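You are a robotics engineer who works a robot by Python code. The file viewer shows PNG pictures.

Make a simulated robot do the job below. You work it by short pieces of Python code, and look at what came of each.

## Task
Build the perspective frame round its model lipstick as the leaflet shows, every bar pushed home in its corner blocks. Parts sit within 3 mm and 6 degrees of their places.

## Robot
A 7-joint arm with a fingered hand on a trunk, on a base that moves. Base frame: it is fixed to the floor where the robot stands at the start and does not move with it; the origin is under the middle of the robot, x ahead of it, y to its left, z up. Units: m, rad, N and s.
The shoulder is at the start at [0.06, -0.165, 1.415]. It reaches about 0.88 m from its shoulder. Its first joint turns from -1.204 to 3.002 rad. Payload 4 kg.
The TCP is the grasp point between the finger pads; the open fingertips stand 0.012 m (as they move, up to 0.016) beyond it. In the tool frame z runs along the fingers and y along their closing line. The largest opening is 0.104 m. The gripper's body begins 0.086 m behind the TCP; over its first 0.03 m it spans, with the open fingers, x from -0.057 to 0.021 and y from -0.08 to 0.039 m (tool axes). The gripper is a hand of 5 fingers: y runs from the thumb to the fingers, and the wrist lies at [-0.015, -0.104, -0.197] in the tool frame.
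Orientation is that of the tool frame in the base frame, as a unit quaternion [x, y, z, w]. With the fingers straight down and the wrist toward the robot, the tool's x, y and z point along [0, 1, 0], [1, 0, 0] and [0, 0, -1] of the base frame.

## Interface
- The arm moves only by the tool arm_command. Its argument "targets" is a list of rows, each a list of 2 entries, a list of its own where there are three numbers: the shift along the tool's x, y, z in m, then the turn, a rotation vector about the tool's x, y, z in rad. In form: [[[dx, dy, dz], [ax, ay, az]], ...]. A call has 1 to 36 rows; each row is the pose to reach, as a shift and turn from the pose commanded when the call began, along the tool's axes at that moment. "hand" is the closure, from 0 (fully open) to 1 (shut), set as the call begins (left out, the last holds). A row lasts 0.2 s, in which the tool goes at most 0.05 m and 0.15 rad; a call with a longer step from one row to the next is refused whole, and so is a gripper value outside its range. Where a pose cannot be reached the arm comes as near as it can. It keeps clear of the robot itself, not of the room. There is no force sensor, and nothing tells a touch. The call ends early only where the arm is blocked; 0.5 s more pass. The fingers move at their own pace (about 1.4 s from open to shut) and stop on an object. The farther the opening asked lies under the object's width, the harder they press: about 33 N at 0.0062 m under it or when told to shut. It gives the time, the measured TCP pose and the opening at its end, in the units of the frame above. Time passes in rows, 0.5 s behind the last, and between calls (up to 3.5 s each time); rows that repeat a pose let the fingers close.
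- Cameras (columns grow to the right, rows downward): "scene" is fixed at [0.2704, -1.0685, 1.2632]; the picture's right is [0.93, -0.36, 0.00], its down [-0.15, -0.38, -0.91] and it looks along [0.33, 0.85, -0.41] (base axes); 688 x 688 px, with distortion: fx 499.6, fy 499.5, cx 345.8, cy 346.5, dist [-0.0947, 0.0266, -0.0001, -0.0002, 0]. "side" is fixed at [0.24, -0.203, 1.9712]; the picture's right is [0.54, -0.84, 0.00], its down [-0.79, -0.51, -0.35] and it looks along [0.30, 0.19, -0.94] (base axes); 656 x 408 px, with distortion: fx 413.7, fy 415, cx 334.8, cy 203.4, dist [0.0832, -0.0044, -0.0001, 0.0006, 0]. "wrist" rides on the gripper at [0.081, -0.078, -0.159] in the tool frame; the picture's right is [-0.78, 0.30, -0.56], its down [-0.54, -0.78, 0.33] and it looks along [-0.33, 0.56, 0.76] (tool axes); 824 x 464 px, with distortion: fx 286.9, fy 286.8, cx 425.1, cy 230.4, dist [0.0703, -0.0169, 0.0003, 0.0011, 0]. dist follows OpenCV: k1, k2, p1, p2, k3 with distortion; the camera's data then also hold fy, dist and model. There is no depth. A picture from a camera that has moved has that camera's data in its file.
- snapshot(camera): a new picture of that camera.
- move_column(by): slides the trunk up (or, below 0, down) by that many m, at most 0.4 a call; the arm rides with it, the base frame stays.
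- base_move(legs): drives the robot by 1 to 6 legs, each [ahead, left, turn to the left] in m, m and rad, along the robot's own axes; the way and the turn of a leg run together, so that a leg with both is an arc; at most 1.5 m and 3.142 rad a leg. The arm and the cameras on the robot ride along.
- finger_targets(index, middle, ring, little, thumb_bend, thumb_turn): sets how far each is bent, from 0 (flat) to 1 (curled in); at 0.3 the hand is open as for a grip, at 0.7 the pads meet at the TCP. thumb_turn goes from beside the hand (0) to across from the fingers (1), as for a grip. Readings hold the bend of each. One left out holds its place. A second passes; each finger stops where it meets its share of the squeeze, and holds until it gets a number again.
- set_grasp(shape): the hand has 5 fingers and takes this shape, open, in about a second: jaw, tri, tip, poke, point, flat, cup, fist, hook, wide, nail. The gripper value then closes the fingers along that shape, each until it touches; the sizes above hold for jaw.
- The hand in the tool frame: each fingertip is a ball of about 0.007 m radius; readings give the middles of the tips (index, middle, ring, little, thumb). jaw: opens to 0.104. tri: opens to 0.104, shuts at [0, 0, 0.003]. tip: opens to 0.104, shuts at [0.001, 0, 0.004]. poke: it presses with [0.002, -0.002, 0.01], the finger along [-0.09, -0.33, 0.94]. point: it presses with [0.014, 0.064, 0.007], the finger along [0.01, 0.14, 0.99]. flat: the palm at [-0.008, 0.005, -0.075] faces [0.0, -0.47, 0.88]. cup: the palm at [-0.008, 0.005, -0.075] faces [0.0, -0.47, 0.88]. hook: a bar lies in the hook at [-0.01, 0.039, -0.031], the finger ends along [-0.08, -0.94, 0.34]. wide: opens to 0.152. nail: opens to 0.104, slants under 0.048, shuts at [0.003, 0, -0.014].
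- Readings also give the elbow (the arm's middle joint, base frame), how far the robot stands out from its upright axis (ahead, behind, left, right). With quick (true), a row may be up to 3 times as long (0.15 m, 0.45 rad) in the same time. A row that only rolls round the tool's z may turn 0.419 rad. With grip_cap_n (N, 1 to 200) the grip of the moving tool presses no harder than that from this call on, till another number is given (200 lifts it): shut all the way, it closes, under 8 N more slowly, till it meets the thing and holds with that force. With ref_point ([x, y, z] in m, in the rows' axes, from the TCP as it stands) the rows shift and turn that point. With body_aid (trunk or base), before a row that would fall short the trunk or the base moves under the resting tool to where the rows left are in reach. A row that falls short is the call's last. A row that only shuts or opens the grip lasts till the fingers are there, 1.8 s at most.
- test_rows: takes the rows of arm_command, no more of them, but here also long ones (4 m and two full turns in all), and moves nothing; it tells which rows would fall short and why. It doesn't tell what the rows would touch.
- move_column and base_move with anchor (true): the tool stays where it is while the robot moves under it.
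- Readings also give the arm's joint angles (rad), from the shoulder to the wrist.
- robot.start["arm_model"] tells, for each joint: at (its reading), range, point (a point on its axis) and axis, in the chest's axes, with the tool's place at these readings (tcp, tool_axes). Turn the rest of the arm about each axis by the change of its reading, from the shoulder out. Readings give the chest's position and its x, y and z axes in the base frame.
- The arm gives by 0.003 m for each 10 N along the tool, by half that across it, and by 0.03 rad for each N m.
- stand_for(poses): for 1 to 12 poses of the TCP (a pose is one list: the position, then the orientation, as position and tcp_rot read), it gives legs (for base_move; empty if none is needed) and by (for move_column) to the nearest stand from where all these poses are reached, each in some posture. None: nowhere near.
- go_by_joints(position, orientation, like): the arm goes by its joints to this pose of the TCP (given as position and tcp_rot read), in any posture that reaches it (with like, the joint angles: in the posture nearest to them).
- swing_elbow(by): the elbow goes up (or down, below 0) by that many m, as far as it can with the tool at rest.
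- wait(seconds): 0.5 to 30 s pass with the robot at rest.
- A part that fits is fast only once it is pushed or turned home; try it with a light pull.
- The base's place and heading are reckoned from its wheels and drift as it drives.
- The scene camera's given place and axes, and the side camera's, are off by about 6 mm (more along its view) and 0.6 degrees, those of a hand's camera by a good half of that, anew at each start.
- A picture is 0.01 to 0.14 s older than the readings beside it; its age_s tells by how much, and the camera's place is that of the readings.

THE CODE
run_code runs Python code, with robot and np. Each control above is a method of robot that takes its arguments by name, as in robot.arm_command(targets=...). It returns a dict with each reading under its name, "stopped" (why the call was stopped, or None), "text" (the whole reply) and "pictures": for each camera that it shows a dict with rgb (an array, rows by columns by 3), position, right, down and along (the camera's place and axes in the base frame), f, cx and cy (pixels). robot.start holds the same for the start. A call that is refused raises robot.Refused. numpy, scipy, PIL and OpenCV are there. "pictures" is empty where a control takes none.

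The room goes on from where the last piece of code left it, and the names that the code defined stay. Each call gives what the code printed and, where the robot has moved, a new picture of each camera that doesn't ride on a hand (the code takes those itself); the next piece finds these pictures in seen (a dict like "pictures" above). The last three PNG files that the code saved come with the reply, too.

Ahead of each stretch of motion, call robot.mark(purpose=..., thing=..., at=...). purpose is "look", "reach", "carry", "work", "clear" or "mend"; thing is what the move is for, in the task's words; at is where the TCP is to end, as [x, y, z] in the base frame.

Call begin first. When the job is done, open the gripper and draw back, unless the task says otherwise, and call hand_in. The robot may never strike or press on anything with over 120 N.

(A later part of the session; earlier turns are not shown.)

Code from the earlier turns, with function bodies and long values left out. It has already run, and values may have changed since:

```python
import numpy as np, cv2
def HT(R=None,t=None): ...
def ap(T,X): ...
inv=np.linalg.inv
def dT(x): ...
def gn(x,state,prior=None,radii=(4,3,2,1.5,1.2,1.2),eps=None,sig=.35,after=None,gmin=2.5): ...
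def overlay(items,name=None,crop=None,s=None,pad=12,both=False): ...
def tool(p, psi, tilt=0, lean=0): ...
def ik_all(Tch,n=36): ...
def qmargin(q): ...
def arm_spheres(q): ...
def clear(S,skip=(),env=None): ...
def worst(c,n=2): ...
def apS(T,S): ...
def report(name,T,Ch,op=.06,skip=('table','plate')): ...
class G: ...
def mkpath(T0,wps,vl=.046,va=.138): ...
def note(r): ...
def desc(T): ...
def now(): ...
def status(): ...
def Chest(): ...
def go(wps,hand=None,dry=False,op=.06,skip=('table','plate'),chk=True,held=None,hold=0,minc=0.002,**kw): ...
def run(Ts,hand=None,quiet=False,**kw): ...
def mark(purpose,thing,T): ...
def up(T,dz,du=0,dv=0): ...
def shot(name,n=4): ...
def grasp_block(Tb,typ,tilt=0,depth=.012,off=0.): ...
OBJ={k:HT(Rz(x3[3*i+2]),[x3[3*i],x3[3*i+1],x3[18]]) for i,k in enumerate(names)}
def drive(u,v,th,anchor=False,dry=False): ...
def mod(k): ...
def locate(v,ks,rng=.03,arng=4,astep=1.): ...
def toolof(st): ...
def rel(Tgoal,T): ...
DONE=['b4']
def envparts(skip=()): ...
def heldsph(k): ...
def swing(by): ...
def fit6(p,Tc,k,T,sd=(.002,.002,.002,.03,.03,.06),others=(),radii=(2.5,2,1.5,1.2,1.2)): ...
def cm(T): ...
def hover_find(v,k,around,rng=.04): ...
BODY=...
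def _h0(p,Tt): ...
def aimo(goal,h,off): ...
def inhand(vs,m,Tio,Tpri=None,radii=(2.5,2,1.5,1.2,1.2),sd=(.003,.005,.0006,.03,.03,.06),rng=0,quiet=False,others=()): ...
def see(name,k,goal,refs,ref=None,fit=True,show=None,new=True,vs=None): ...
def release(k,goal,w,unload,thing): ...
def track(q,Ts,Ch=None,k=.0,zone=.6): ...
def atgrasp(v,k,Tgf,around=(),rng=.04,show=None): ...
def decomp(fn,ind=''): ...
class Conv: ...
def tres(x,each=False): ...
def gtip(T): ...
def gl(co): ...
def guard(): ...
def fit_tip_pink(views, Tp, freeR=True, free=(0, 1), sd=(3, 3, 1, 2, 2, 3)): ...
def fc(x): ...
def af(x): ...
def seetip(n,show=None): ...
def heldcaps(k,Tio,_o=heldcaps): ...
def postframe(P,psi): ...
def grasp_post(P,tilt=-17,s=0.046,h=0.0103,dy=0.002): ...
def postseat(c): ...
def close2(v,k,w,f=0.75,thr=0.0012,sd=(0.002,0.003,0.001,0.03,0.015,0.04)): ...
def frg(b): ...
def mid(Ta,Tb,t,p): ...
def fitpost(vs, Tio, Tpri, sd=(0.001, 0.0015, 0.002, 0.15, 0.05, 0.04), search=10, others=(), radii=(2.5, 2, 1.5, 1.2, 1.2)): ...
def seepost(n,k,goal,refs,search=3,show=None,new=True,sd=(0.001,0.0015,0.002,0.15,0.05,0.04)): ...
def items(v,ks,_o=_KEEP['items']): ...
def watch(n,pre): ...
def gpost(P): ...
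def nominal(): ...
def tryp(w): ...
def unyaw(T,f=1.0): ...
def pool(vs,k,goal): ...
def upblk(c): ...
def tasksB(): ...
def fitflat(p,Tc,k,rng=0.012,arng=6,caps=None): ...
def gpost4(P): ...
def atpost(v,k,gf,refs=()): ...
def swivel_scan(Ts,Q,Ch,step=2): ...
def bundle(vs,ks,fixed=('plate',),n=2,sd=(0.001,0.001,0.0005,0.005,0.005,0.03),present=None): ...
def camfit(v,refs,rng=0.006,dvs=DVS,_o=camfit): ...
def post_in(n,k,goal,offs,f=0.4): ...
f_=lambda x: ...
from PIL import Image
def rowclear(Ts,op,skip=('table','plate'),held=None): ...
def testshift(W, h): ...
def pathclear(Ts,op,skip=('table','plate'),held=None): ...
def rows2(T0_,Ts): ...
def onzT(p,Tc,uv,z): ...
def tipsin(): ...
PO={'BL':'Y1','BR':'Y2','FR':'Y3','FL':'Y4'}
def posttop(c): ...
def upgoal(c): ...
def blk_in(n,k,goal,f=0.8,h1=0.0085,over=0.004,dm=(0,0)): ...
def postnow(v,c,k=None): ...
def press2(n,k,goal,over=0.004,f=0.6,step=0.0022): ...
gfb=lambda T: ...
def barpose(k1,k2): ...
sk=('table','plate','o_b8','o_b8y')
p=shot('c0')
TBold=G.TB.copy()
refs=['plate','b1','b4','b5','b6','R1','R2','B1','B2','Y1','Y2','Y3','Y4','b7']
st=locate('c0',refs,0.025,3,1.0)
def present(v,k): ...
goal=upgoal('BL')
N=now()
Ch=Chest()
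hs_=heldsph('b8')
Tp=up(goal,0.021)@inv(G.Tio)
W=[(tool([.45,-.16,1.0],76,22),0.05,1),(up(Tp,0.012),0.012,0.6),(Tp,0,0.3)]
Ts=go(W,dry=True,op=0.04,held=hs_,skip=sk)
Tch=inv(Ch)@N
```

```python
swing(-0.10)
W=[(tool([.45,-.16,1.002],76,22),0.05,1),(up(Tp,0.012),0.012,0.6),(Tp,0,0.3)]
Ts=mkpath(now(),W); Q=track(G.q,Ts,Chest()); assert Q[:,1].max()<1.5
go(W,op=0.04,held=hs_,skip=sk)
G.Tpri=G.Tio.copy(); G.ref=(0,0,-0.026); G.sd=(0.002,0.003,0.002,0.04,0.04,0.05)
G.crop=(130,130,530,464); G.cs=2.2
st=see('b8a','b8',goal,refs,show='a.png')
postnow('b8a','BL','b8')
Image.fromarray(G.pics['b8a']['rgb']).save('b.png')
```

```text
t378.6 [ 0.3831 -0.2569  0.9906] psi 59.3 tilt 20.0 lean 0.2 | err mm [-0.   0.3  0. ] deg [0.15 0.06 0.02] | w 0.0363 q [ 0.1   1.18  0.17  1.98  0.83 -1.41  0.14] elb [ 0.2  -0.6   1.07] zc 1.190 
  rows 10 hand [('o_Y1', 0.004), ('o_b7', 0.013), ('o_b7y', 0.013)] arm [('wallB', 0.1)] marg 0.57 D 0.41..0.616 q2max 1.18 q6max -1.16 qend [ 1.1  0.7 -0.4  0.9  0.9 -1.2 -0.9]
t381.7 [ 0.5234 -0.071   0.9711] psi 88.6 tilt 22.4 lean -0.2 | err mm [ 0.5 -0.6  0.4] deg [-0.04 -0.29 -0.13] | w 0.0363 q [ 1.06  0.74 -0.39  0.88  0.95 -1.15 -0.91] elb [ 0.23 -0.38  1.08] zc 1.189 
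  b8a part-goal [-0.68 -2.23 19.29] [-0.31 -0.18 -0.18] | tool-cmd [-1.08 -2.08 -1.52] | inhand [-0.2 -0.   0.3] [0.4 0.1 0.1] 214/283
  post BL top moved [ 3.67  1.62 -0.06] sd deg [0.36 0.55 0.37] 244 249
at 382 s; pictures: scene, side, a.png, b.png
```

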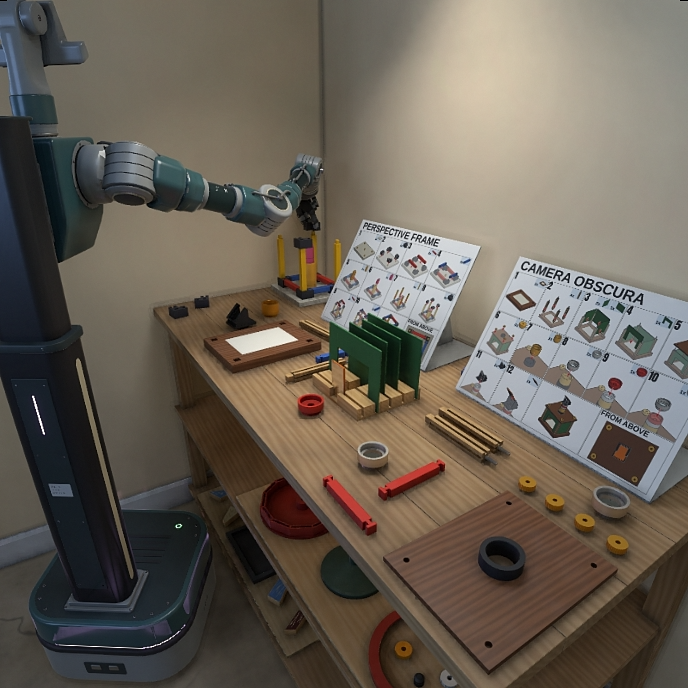

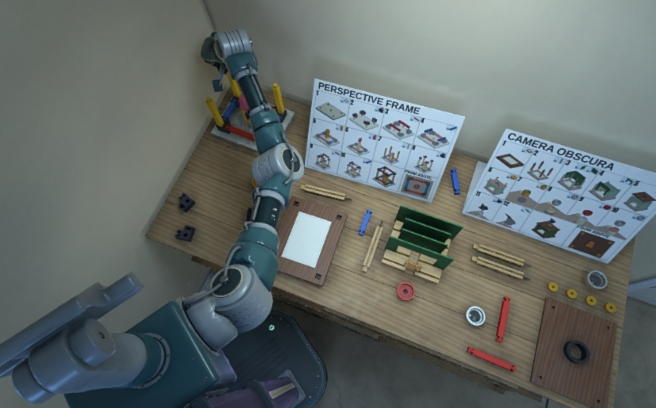

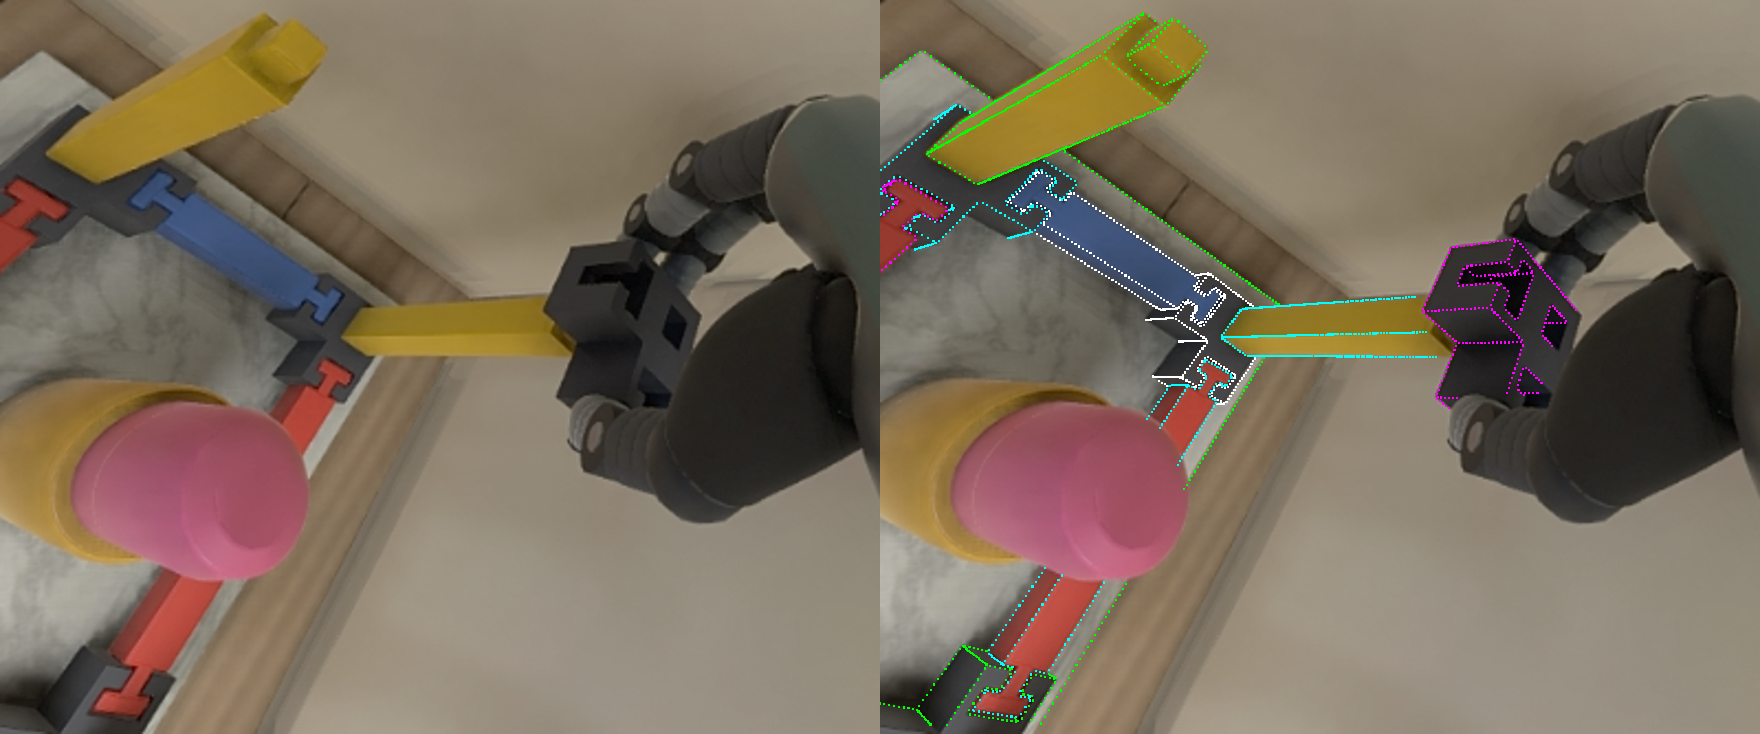

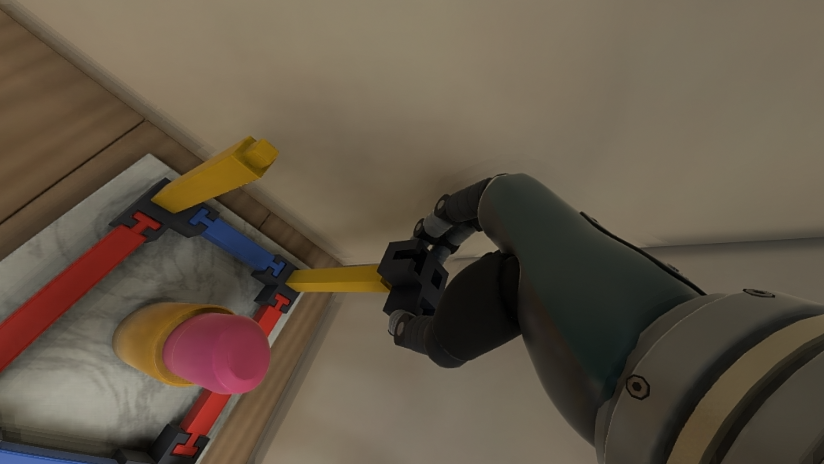

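```python
def posttopfit(v,c,k,show=None):
    p=dict(G.pics[v]); p['held']=[]; Tc=camfit(v,[r for r in refs if r!=PO[c]])[0]['Tc']
    ot=[(mod(j),OBJ[j]) for j in DONE if j!=PO[c]]+[(mod(k),G.Tt@G.Tio)]
    P=OBJ[PO[c]]; s=np.sign(P[2,2]); F=P@HT(None,[0,0,-0.0646*s]); m=mod(PO[c])
    cp=_h0(p,G.Tt)
    f=lambda x:[dict(p=p,Tc=Tc,m=m,T=F@dT(x)@inv(F)@P,caps=cp,mask=BODY,others=ot)]
    x,info=gn(np.zeros(6),f,prior=lambda x:x/np.array((0.0003,0.0003,0.0002,0.006,0.006,0.02)),radii=(2.5,2,1.5,1.2,1.2),gmin=1.5)
    T=f(x)[0]['T']
    print('  post',c,'top moved',np.round((ap(T,[0,0,0.0646*s])-ap(P,[0,0,0.0646*s]))*1000,2),'sd deg',np.round(np.degrees(info['sd'][3:]),2),info['inl'],info['n'])
    if show: overlay(f(np.zeros(6)),show,crop=(335,240,425,315),s=9,both=True)
    return T
T=posttopfit('b8a','BL','b8','a.png')
```

```text
post BL top moved [ 0.88  0.07 -0.02] sd deg [0.08 0.12 0.35] 266 276
at 382 s; pictures: a.png
```

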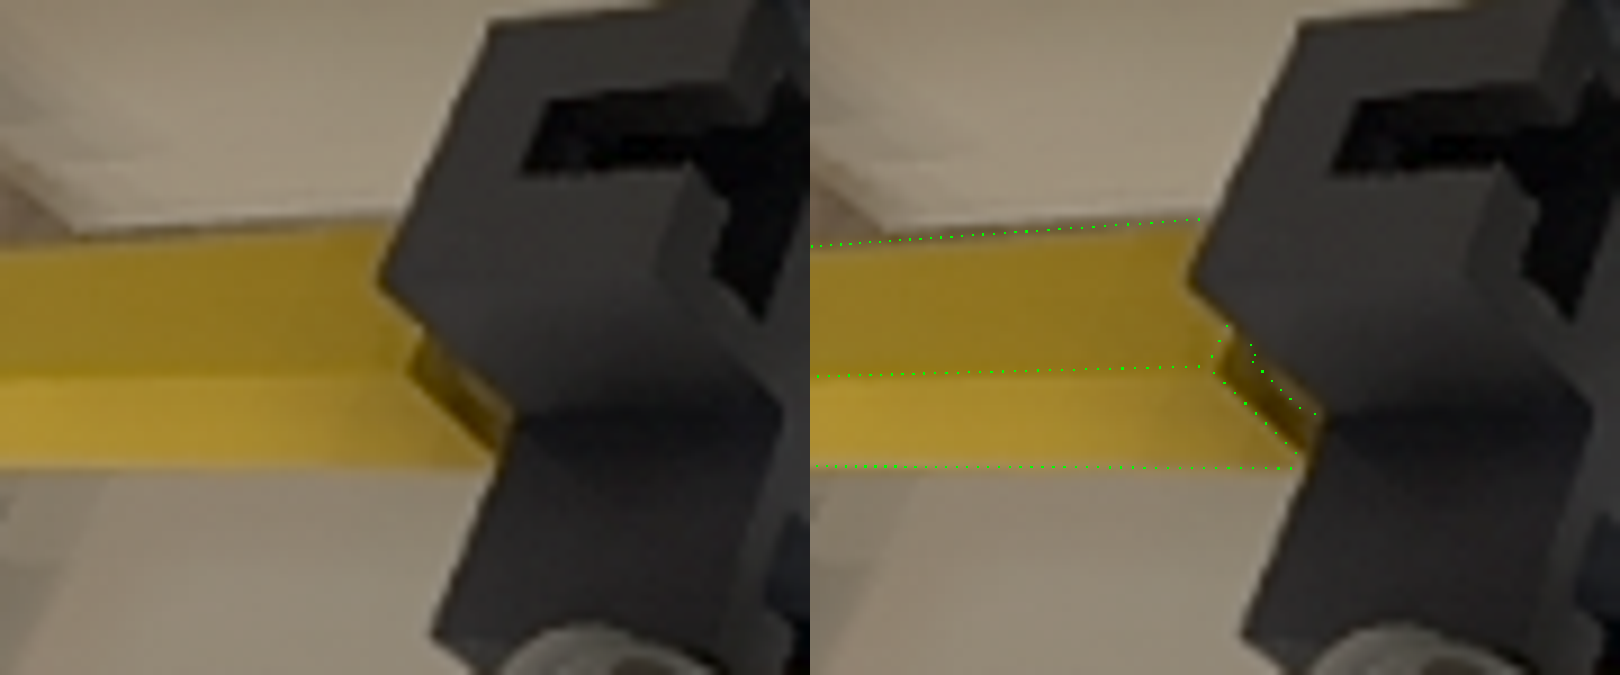

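```python
OBJ['Y1']=T; goal=upgoal('BL')
mark('work','corner block',goal@inv(G.Tio))
go([(aimo(goal,0.0150,[-1.2,-1.9,-1.7]),0,0.15)],chk=False,hold=1,quiet=True)
st=see('b8b','b8',goal,refs,show='a.png',vs=['b8a']); status()
posttopfit('b8b','BL','b8');
```

```text
b8b part-goal [-0.84  0.15 17.31] [ 0.    0.35 -0.23] | tool-cmd [-1.95 -1.7   0.64] | inhand [-0.2 -0.   0.3] [0.4 0.1 0.1] 431/566
t382.2 [ 0.5235 -0.068   0.9686] psi 88.7 tilt 21.9 lean -0.6 | err mm [-1.1  0.5  2. ] deg [ 0.06  0.07 -0.24] | w 0.0363 q [ 1.07  0.73 -0.39  0.85  0.95 -1.15 -0.92] elb [ 0.23 -0.38  1.08] zc 1.189 
  post BL top moved [ 0.15  0.03 -0.06] sd deg [0.08 0.11 0.35] 268 283
at 382 s; pictures: scene, side, a.png
```

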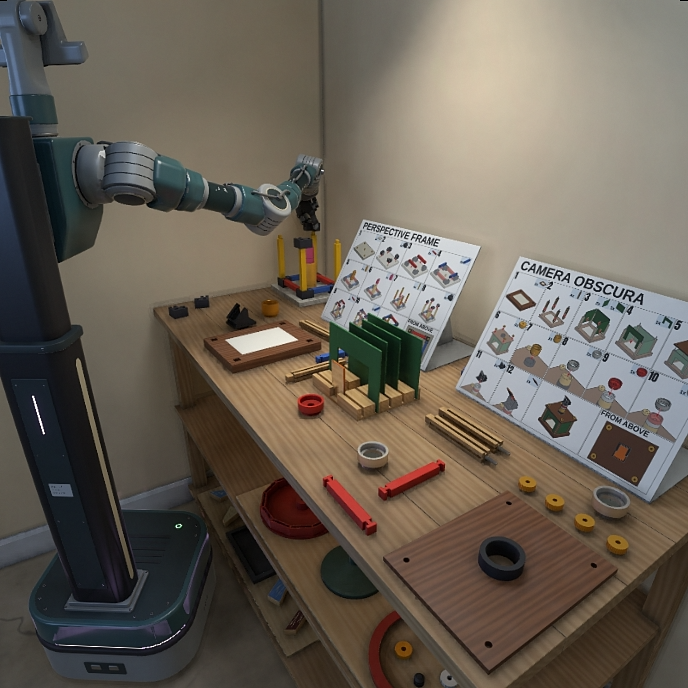

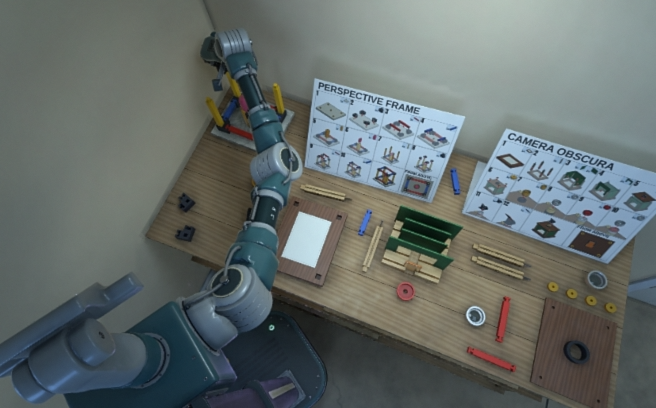

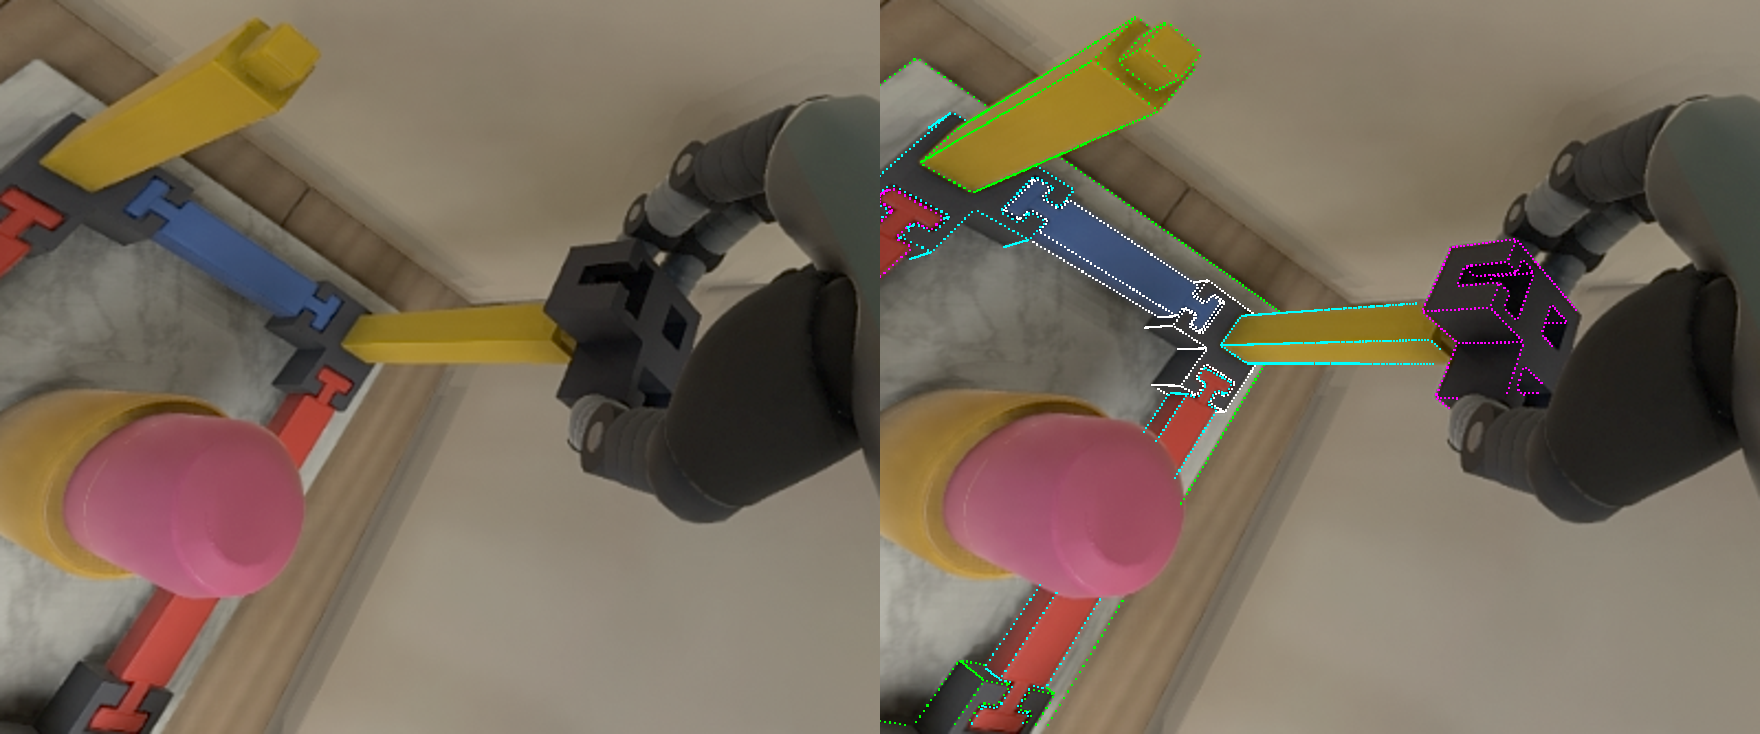

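```python
def blk_enter(n,k,goal,off,h0=0.0145,h1=0.0085):
    A=aimo(goal,h0,off); dd=h0-h1
    run([A]+[up(A,-dd*x) for x in (0.1,0.3,0.55,0.8,1)],quiet=True)
    see(n,k,goal,refs,show='a.png'); status()
    return G.off[0][2]<10.6 and np.hypot(*G.off[0][:2])<2.4
ok=blk_enter('b8i','b8',goal,[-1.65,-1.9,-0.3]); print(ok)
if ok: press2('b8ib','b8',goal,over=0.0045)
```

```text
b8i part-goal [-0.06 -0.28  9.58] [ 0.19 -0.22  0.28] | tool-cmd [-1.76 -2.29  0.74] | inhand [-0.2 -0.   0.3] [0.4 0.1 0.1] 214/283
t383.6 [ 0.5246 -0.069   0.9596] psi 89.3 tilt 22.5 lean -0.8 | err mm [-0.5 -0.5  1. ] deg [ 0.22 -0.22  0.16] | w 0.0363 q [ 1.05  0.73 -0.38  0.86  0.96 -1.13 -0.94] elb [ 0.23 -0.38  1.08] zc 1.189 
True
  b8ib part-goal [0.59 0.29 0.57] [ 0.07 -0.19  0.59] | tool-cmd [-1.26 -1.85  4.98] | inhand [-0.7 -0.1 -0.4] [ 0.7  0.4 -0.4] 215/277
t385.3 [ 0.5254 -0.0689  0.9512] psi 89.1 tilt 22.6 lean -1.1 | err mm [ 0.2 -0.6  6.6] deg [ 0.47 -0.36 -0.02] | w 0.0364 q [ 1.04  0.72 -0.38  0.83  0.96 -1.1  -0.96] elb [ 0.22 -0.38  1.07] zc 1.190
at 385 s; pictures: scene, side, a.png
```

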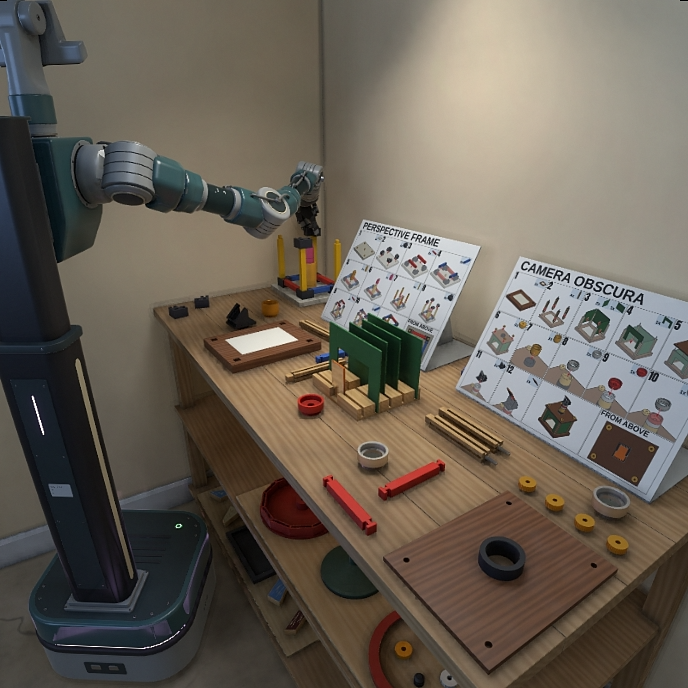

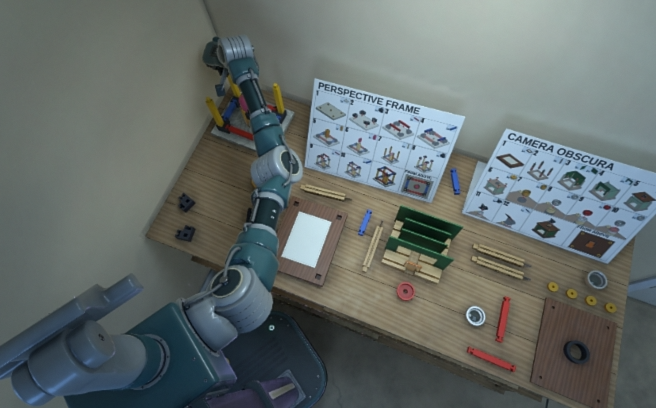

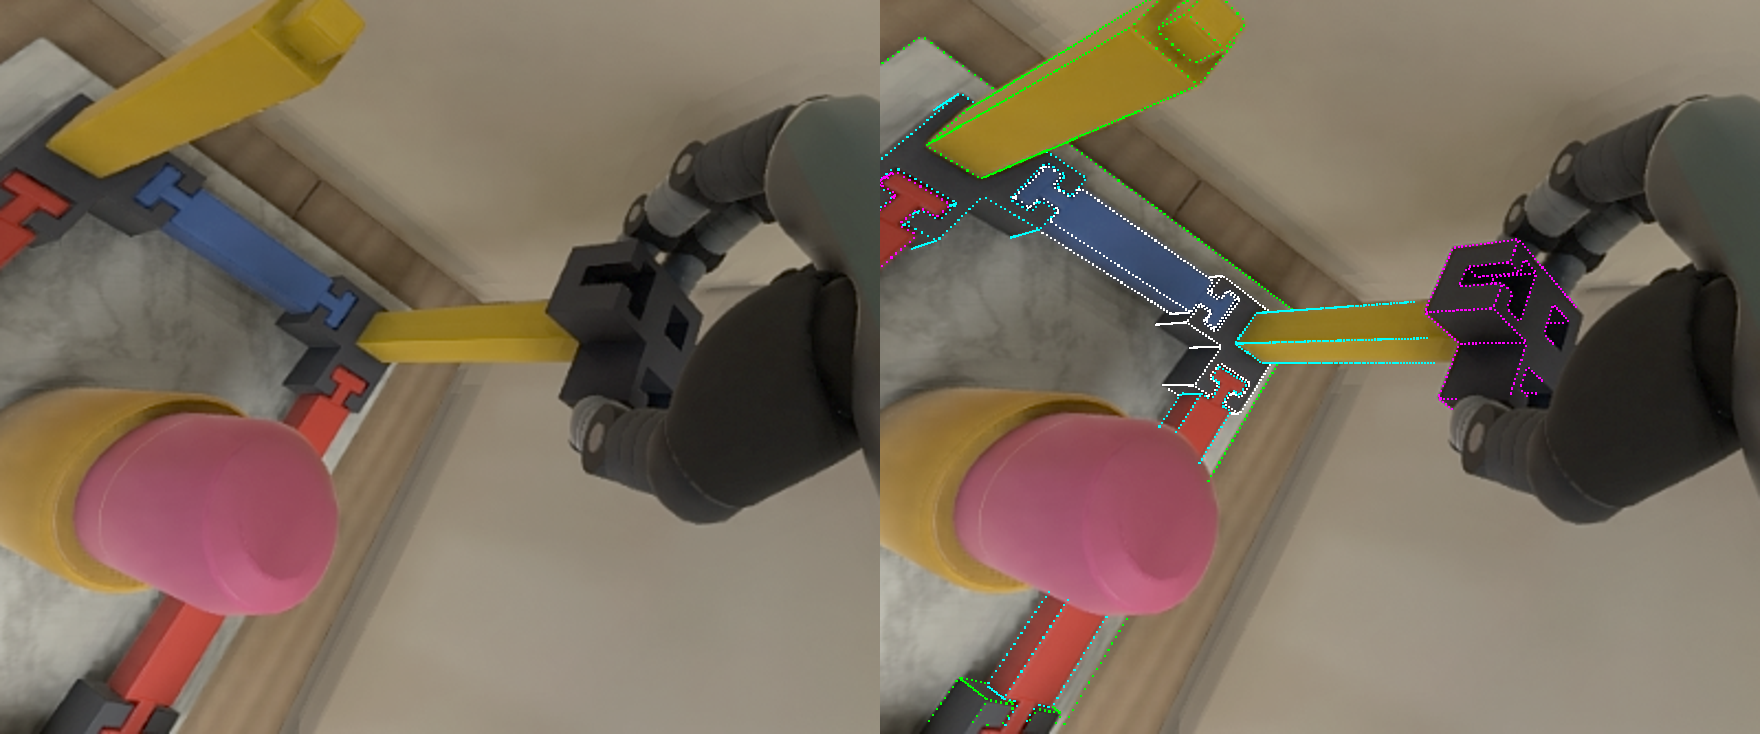

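```python
release('b8',goal,0.058,0.004,'corner block'); status()
p=shot('b8rel')
st=camfit('b8rel',refs); Tc=st[0]['Tc']
T,its=fit6(p,Tc,'b8',OBJ['b8']); overlay(its,'a.png',s=3,pad=50,both=True)
envparts(skip=('tip','case'))
N=now(); Ch=Chest()
gfb=lambda T: grasp_block(T,0,10,off=0.002)
Tg=gfb(OBJ['b3']); print(desc(Tg)); Hh=up(Tg,0.05)
report('b3',Tg,Ch,0.057,skip=('table','plate','o_b3','o_b3y'))
W=[(up(N,0.045,0,0),0.018,0.6),(tool([.36,-.085,1.0],82,18),0.06,1),(up(Tg,0.10,0.03,0),0.05,1),(Hh,0,0.5)]
Ts=go(W,dry=True,op=0.056,skip=('table','plate','o_b8','o_b8y'))
rowclear(Ts,0.056)
Q=track(G.q,Ts,Ch); swivel_scan(Ts[::2],Q[::2],Ch)
```

```text
t386.4 [ 0.5264 -0.0678  0.9494] psi 89.3 tilt 22.6 lean -0.7 | err mm [1.3 0.5 0.8] deg [ 0.09 -0.32  0.14] | w 0.0529 q [ 1.04  0.72 -0.38  0.83  0.96 -1.11 -0.96] elb [ 0.22 -0.38  1.08] zc 1.190 
  fit6 b8 [-0.19 -0.2   0.59] [-0.12 -0.26  0.7 ] sd [0.22 0.15 0.23] 267 252
[ 0.1407 -0.0686  0.7775] psi 71.2 tilt 10.0 lean -0.0
b3 D0.407 [('wallL', 0.025), ('o_b2', 0.044)]  | q6+1 sw -120..-90 best -90 [ 1.   0.9 -1.6  1.9 -2.7  1.1 -2.1] c0.12 | q6-1 sw -120..10 best -20 [ 0.1  0.3 -0.3  1.9  0.1 -1.3  0. ] c0.03
  rows 15 hand [('o_Y1', 0.018), ('wallL', 0.025), ('o_b3', 0.032)] arm [('wood', 0.075)] marg 0.48 D 0.38..0.618 q2max 0.85 q6max -1.13 qend [ 0.4  0.6 -0.6  2.   0.3 -1.4  0.4]
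  test: every row is in reach
fingertips at the last pose, as now bent (base frame): [[0.367, 0.49, 0.822], [0.384, 0.488, 0.825], [0.385, 0.444, 0.889], [0.396, 0.442, 0.896], [0.368, 0.415, 0.824]]
    1 [ 0.5252 -0.0683  0.9619] psi 89.2 tilt 22.3 lean -0.6 [('o_b8y', 0.004)]
   [ 0.53 -0.07  0.96] pred [ 0.23 -0.38  1.08] worst 0.097 wallB [ 0.24 -0.39  1.09]
   [ 0.41 -0.08  1.  ] pred [ 0.23 -0.44  1.05] worst 0.106 holder [ 0.16 -0.34  0.98]
   [ 0.25 -0.08  0.93] pred [ 0.19 -0.46  0.99] worst 0.057 holder [ 0.12 -0.4   0.92]
   [ 0.16 -0.07  0.85] pred [ 0.15 -0.46  0.94] worst 0.034 wood [ 0.05 -0.42  0.88]
at 387 s; pictures: scene, side, a.png
```

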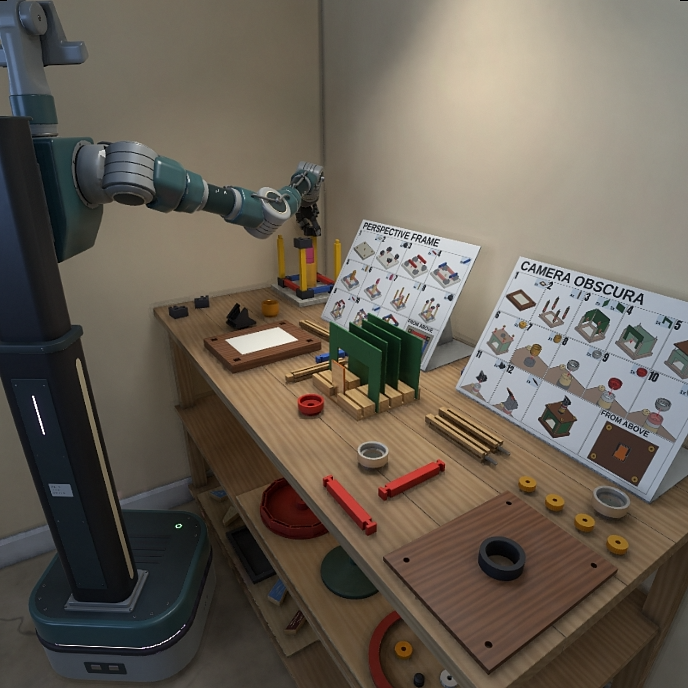

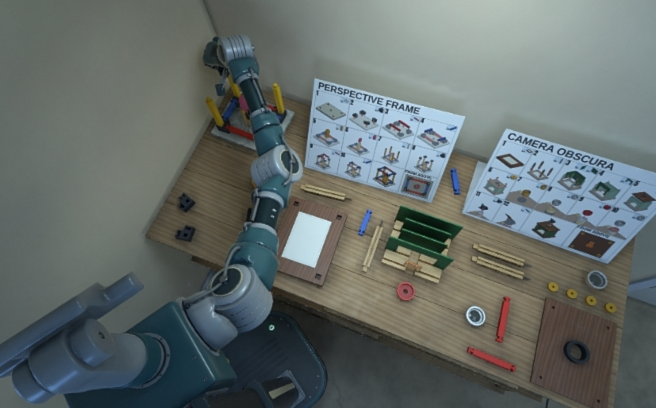

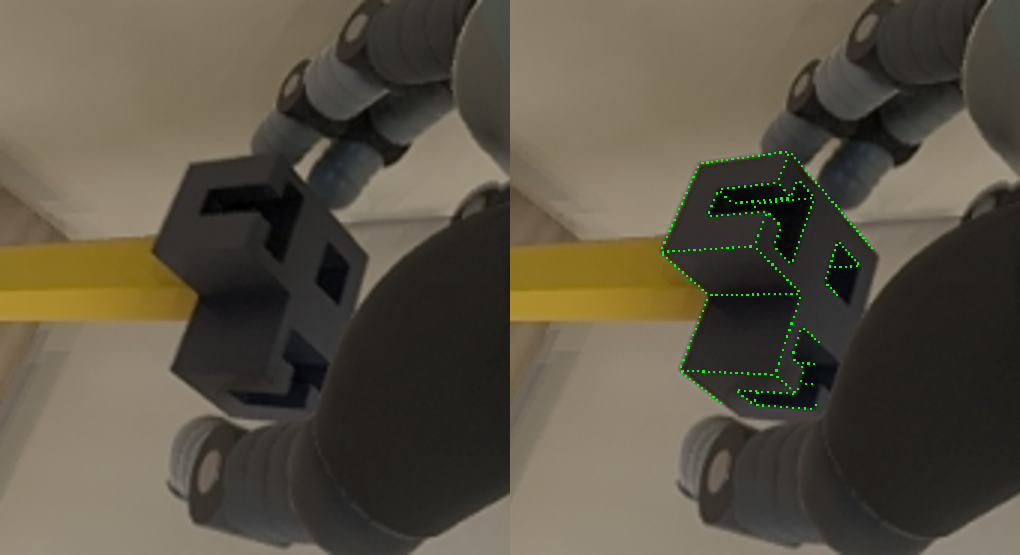

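```python
mark('reach','corner block',Tg)
go(W,op=0.056,skip=('table','plate','o_b8','o_b8y'))
its=hover_find('b3h','b3',['b2'],0.03)
overlay(its,'a.png',s=3,pad=70,both=True)
Image.fromarray(G.pics['b3h']['rgb']).save('b.png')
```

```text
rows 15 hand [('o_Y1', 0.018), ('wallL', 0.025), ('o_b3', 0.032)] arm [('wood', 0.075)] marg 0.48 D 0.38..0.618 q2max 0.85 q6max -1.13 qend [ 0.4  0.6 -0.6  2.   0.3 -1.4  0.4]
t390.1 [ 0.1389 -0.0682  0.8285] psi 71.0 tilt 10.2 lean -0.1 | err mm [-1.8  0.4  1. ] deg [-0.01 -0.23 -0.22] | w 0.0578 q [ 0.36  0.6  -0.56  2.03  0.3  -1.43  0.41] elb [ 0.13 -0.46  0.93] zc 1.191 
   coarse [0.0003 0.0003 0.4   ] score 0.50
   b3 moved [0.06 0.08 0.  ] [0.   0.   0.11] inl 328 407 tool-cmd [-2.5 -0.8 -0.4]
at 390 s; pictures: scene, side, a.png, b.png
```

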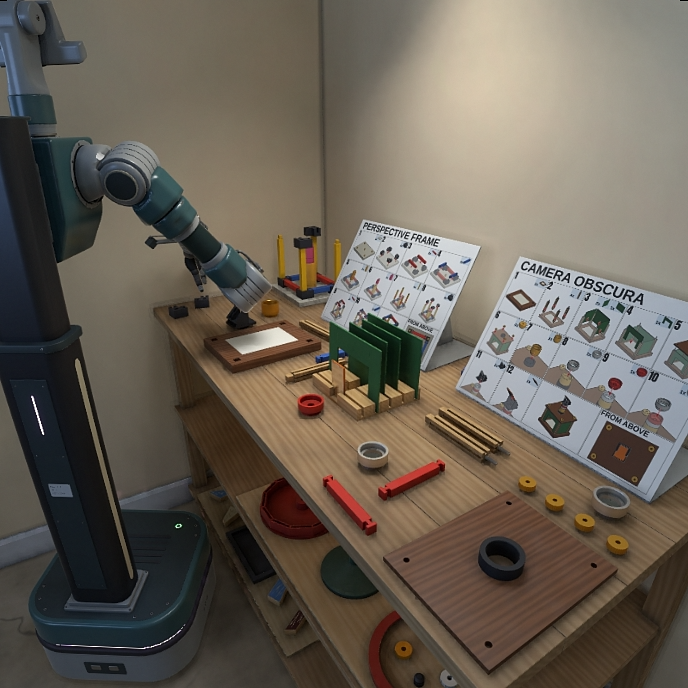

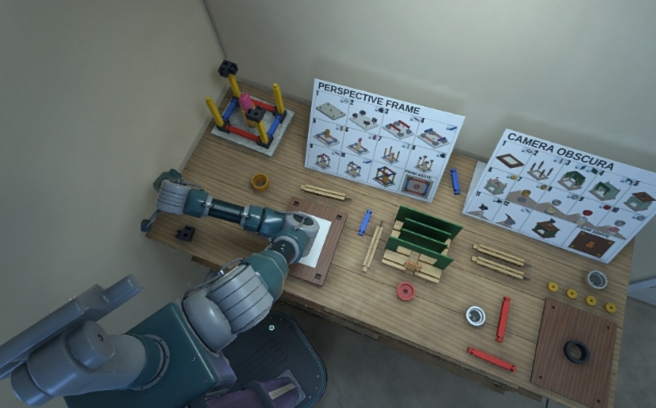

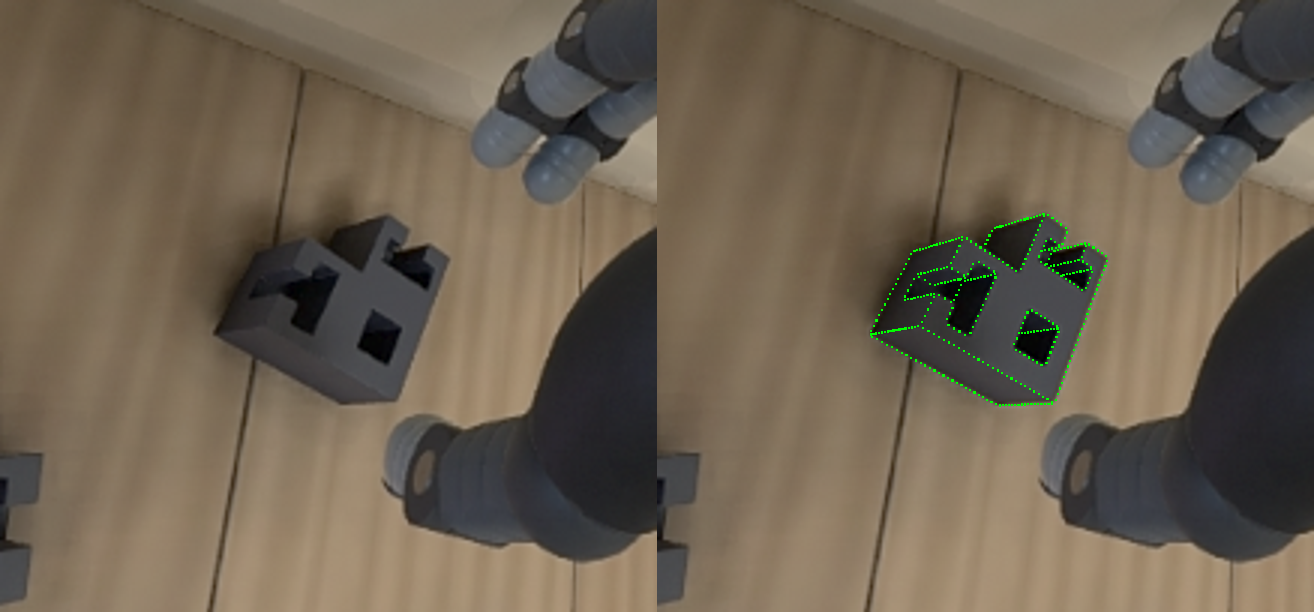

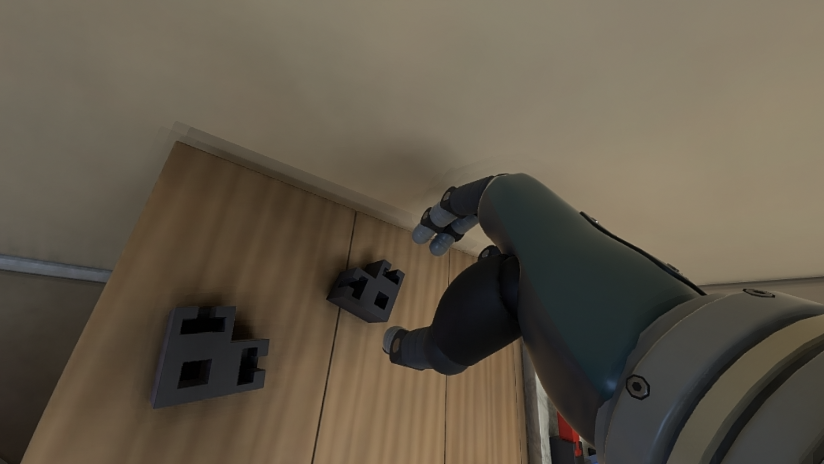

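```python
def pick_block(k,gf,off,around,op=0.057,ask=0.033):
    envparts(skip=('tip','case'))
    G.off0=np.array(off)/1000
    A=cm(gf(OBJ[k]))
    go([(up(A,0.02),0.01,0.5),(A,0,0.25)],op=op,skip=('table','plate','o_'+k,'o_'+k+'y'),hold=1,minc=0.0)
    ok=atgrasp(k+'g',k,gf,around,0.01,show='b.png')
    if not ok: print('check'); return False
    close2(k+'c',k,ask,thr=0.0018)
    note(robot.finger_targets(little=1.0)); status()
    shot(k+'f'); G.Tio,it=inhand(k+'f',mod(k),G.Tio,G.Tpri,sd=G.sd,rng=0.004)
    overlay(it,'a.png',s=4,pad=30,both=True); print(tipsin()); return True
ok=pick_block('b3',gfb,[-1.2,-1.0,-0.6],['b2'])
goal=upgoal('BR'); print(desc(goal@inv(G.Tio)))
N=now(); Ch=Chest(); hs_=heldsph('b3'); sk=('table','plate','o_b3','o_b3y')
Tp=up(goal,0.021)@inv(G.Tio)
W=[(up(N,0.08,0.015,-0.01),0.05,0.8),(tool([.32,-.15,.99],80,10),0.06,1),(tool([.46,-.19,1.002],86,10),0.04,1),(up(Tp,0.014),0.012,0.6),(Tp,0,0.3)]
Ts=go(W,dry=True,op=0.04,held=hs_,skip=sk); rowclear(Ts,0.04,sk,hs_)
```

```text
rows 5 hand [('wallL', 0.024), ('o_b2', 0.045), ('o_b2y', 0.063)] arm [('holder', 0.067)] marg 0.52 D 0.39..0.410 q2max 0.60 q6max -1.28 qend [ 0.3  0.6 -0.6  1.9  0.2 -1.3  0.4]
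t391.9 [ 0.143  -0.0671  0.7766] psi 71.0 tilt 10.2 lean -0.1 | err mm [ 1.   0.4 -1.5] deg [-0.01 -0.23 -0.33] | w 0.0578 q [ 0.29  0.59 -0.58  1.92  0.24 -1.28  0.42] elb [ 0.11 -0.47  0.91] zc 1.191 
  moved [0.15 0.97 0.  ] [0.   0.   0.46] 262/363 tool-cmd [-0.41 -0.35 -2.89] to go (tool) [ 0.4  0.1 -2.4] [-0.1  0.  -0.7]
  inhand ['b3c'] d mm [0.9 0.7 0.2] deg [ 1.1 -0.3  1.1] sd [0.17 0.21 0.37] [0.29 0.27 0.14] 287 259 0.12
t393.5 [ 0.1431 -0.0683  0.7794] psi 72.1 tilt 10.1 lean -0.1 | err mm [ 1.7 -1.1 -0.4] deg [ 0.02 -0.16  0.15] | w 0.0335 q [ 0.3   0.59 -0.58  1.93  0.26 -1.27  0.4 ] elb [ 0.12 -0.47  0.92] zc 1.191 
t394.5 [ 0.1431 -0.0684  0.7794] psi 72.1 tilt 10.1 lean -0.1 | err mm [ 1.6 -1.2 -0.4] deg [ 0.02 -0.16  0.15] | w 0.0366 q [ 0.3   0.59 -0.58  1.93  0.26 -1.27  0.4 ] elb [ 0.12 -0.47  0.92] zc 1.191 
  inhand ['b3f'] d mm [1.  0.3 0.3] deg [0.7 0.  1.4] sd [0.17 0.21 0.37] [0.29 0.27 0.14] 285 255 0.126
[[34.8, 9.5, -13.3], [34.6, -6.8, -10.7], [-16.7, -0.1, -11.2]]
[ 0.5256 -0.2144  0.9505] psi 89.8 tilt 10.0 lean -0.4
  rows 16 hand [('o_Y2', 0.004), ('o_b7y', 0.017), ('o_b7', 0.02)] arm [('wallB', 0.058)] marg 0.45 D 0.37..0.608 q2max 1.05 q6max -1.31 qend [ 0.9  1.  -0.2  0.9  1.2 -1.4 -1. ]
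  test: every row is in reach
fingertips at the last pose, as now bent (base frame): [[0.766, 0.422, 0.967], [0.782, 0.426, 0.97], [0.793, 0.395, 1.039], [0.804, 0.394, 1.045], [0.785, 0.374, 0.969]]
    10 [ 0.3981 -0.1723  0.9967] psi 83.3 tilt 10.0 lean 0.0 [('o_b7y', 0.017)]
    11 [ 0.4374 -0.1837  0.9996] psi 85.1 tilt 10.0 lean -0.0 [('o_b7y', 0.019)]
    15 [ 0.5252 -0.2143  0.981 ] psi 89.8 tilt 10.0 lean -0.4 [('o_Y2', 0.014)]
    16 [ 0.5256 -0.2144  0.9715] psi 89.8 tilt 10.0 lean -0.4 [('o_Y2', 0.004)]
at 395 s; pictures: scene, side, b.png, a.png
```

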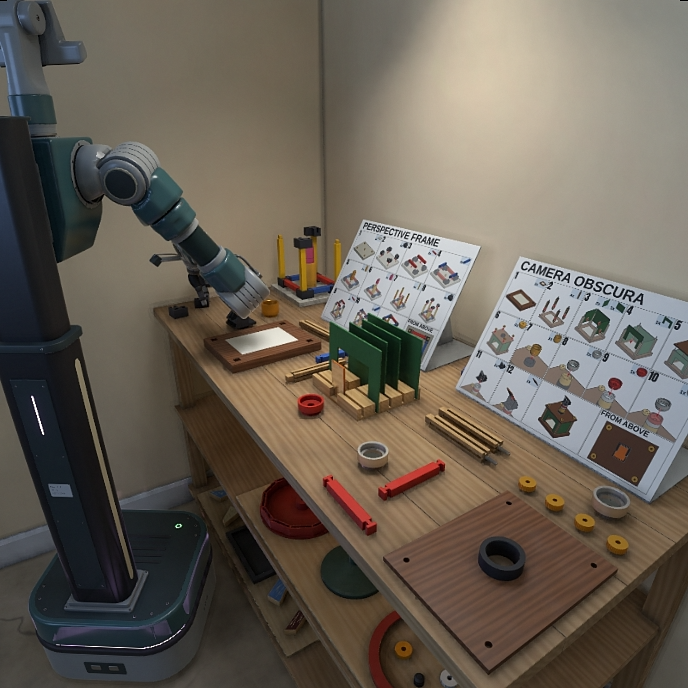

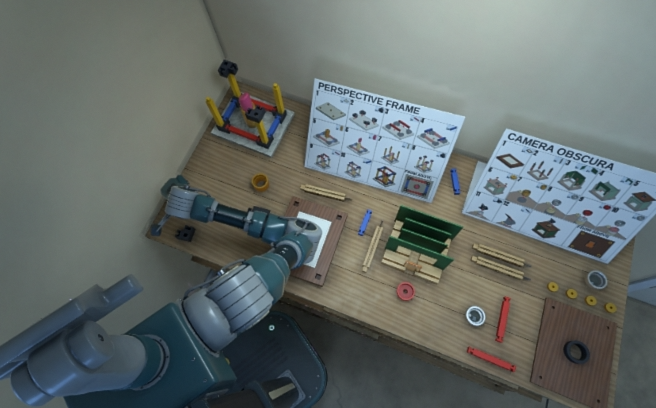

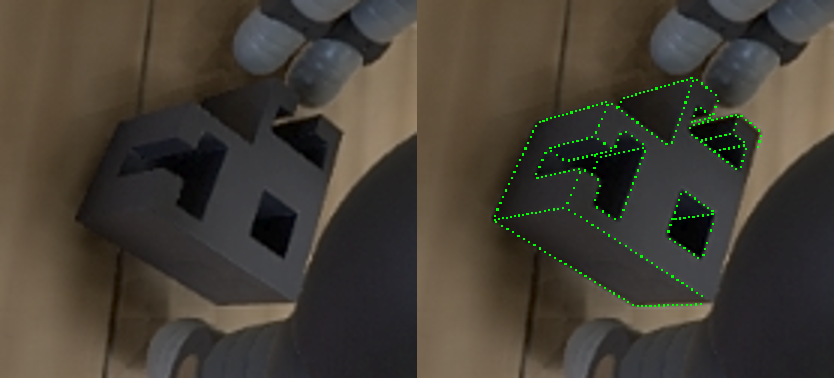

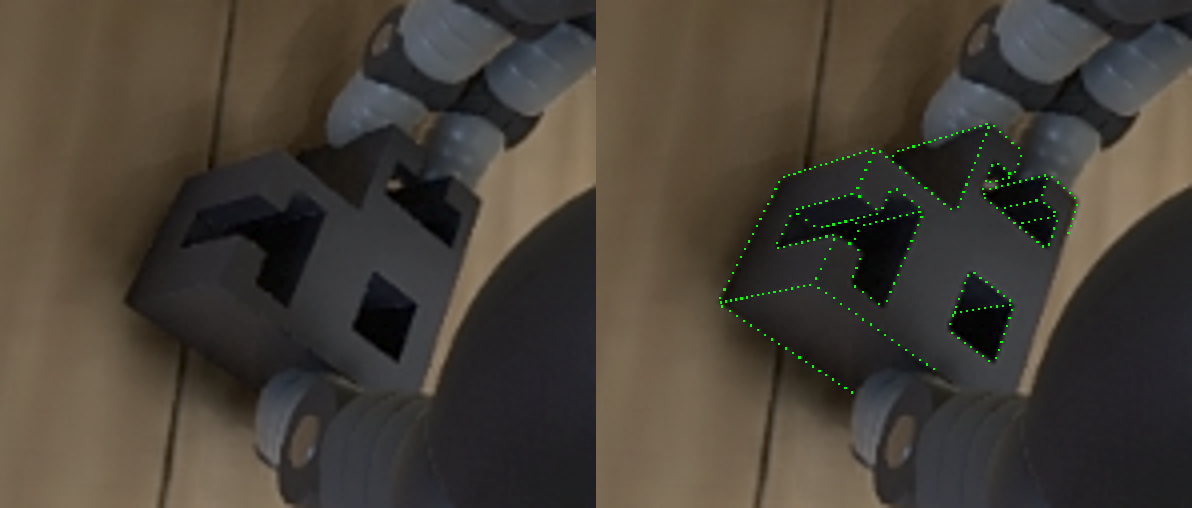

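```python
mark('carry','corner block',goal@inv(G.Tio))
go(W,op=0.04,held=hs_,skip=sk)
refs=['plate','b1','b4','b5','b6','R1','R2','B1','B2','Y1','Y2','Y3','Y4','b7']
G.Tpri=G.Tio.copy(); G.ref=(0,0,-0.026); G.sd=(0.002,0.003,0.002,0.04,0.04,0.05)
G.crop=(130,100,530,464); G.cs=2.2
st=see('b3a','b3',goal,refs,show='a.png')
T=posttopfit('b3a','BR','b3')
Tc=st[0]['Tc']; p=G.pics['b3a']
for k_ in ('b7','b8'): fit6(p,Tc,k_,OBJ[k_])
Image.fromarray(G.pics['b3a']['rgb']).save('b.png')
```

```text
rows 16 hand [('o_Y2', 0.004), ('o_b7y', 0.017), ('o_b7', 0.02)] arm [('wallB', 0.058)] marg 0.45 D 0.37..0.608 q2max 1.05 q6max -1.31 qend [ 0.9  1.  -0.2  0.9  1.2 -1.4 -1. ]
t398.8 [ 0.5241 -0.2149  0.9719] psi 89.9 tilt 10.2 lean -0.6 | err mm [-1.5 -0.4  0.4] deg [ 0.15 -0.19  0.1 ] | w 0.0365 q [ 0.87  0.99 -0.2   0.96  1.25 -1.38 -1.01] elb [ 0.23 -0.48  1.08] zc 1.190 
  b3a part-goal [-2.35 -0.06 18.1 ] [ 0.27 -0.69  0.19] | tool-cmd [-2.97 -0.48 -2.42] | inhand [-0.3  0.3  0.5] [-0.2 -0.6  0. ] 247/325
  post BR top moved [ 1.05  0.03 -0.03] sd deg [0.07 0.12 0.33] 261 266
  fit6 b7 [-0.03 -0.3   0.57] [0.41 0.22 0.22] sd [0.04 0.09 0.17] 329 294
  fit6 b8 [ 0.57  1.13 -0.47] [0.13 0.18 1.13] sd [0.2  0.48 0.33] 374 344
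at 399 s; pictures: scene, side, a.png, b.png
```

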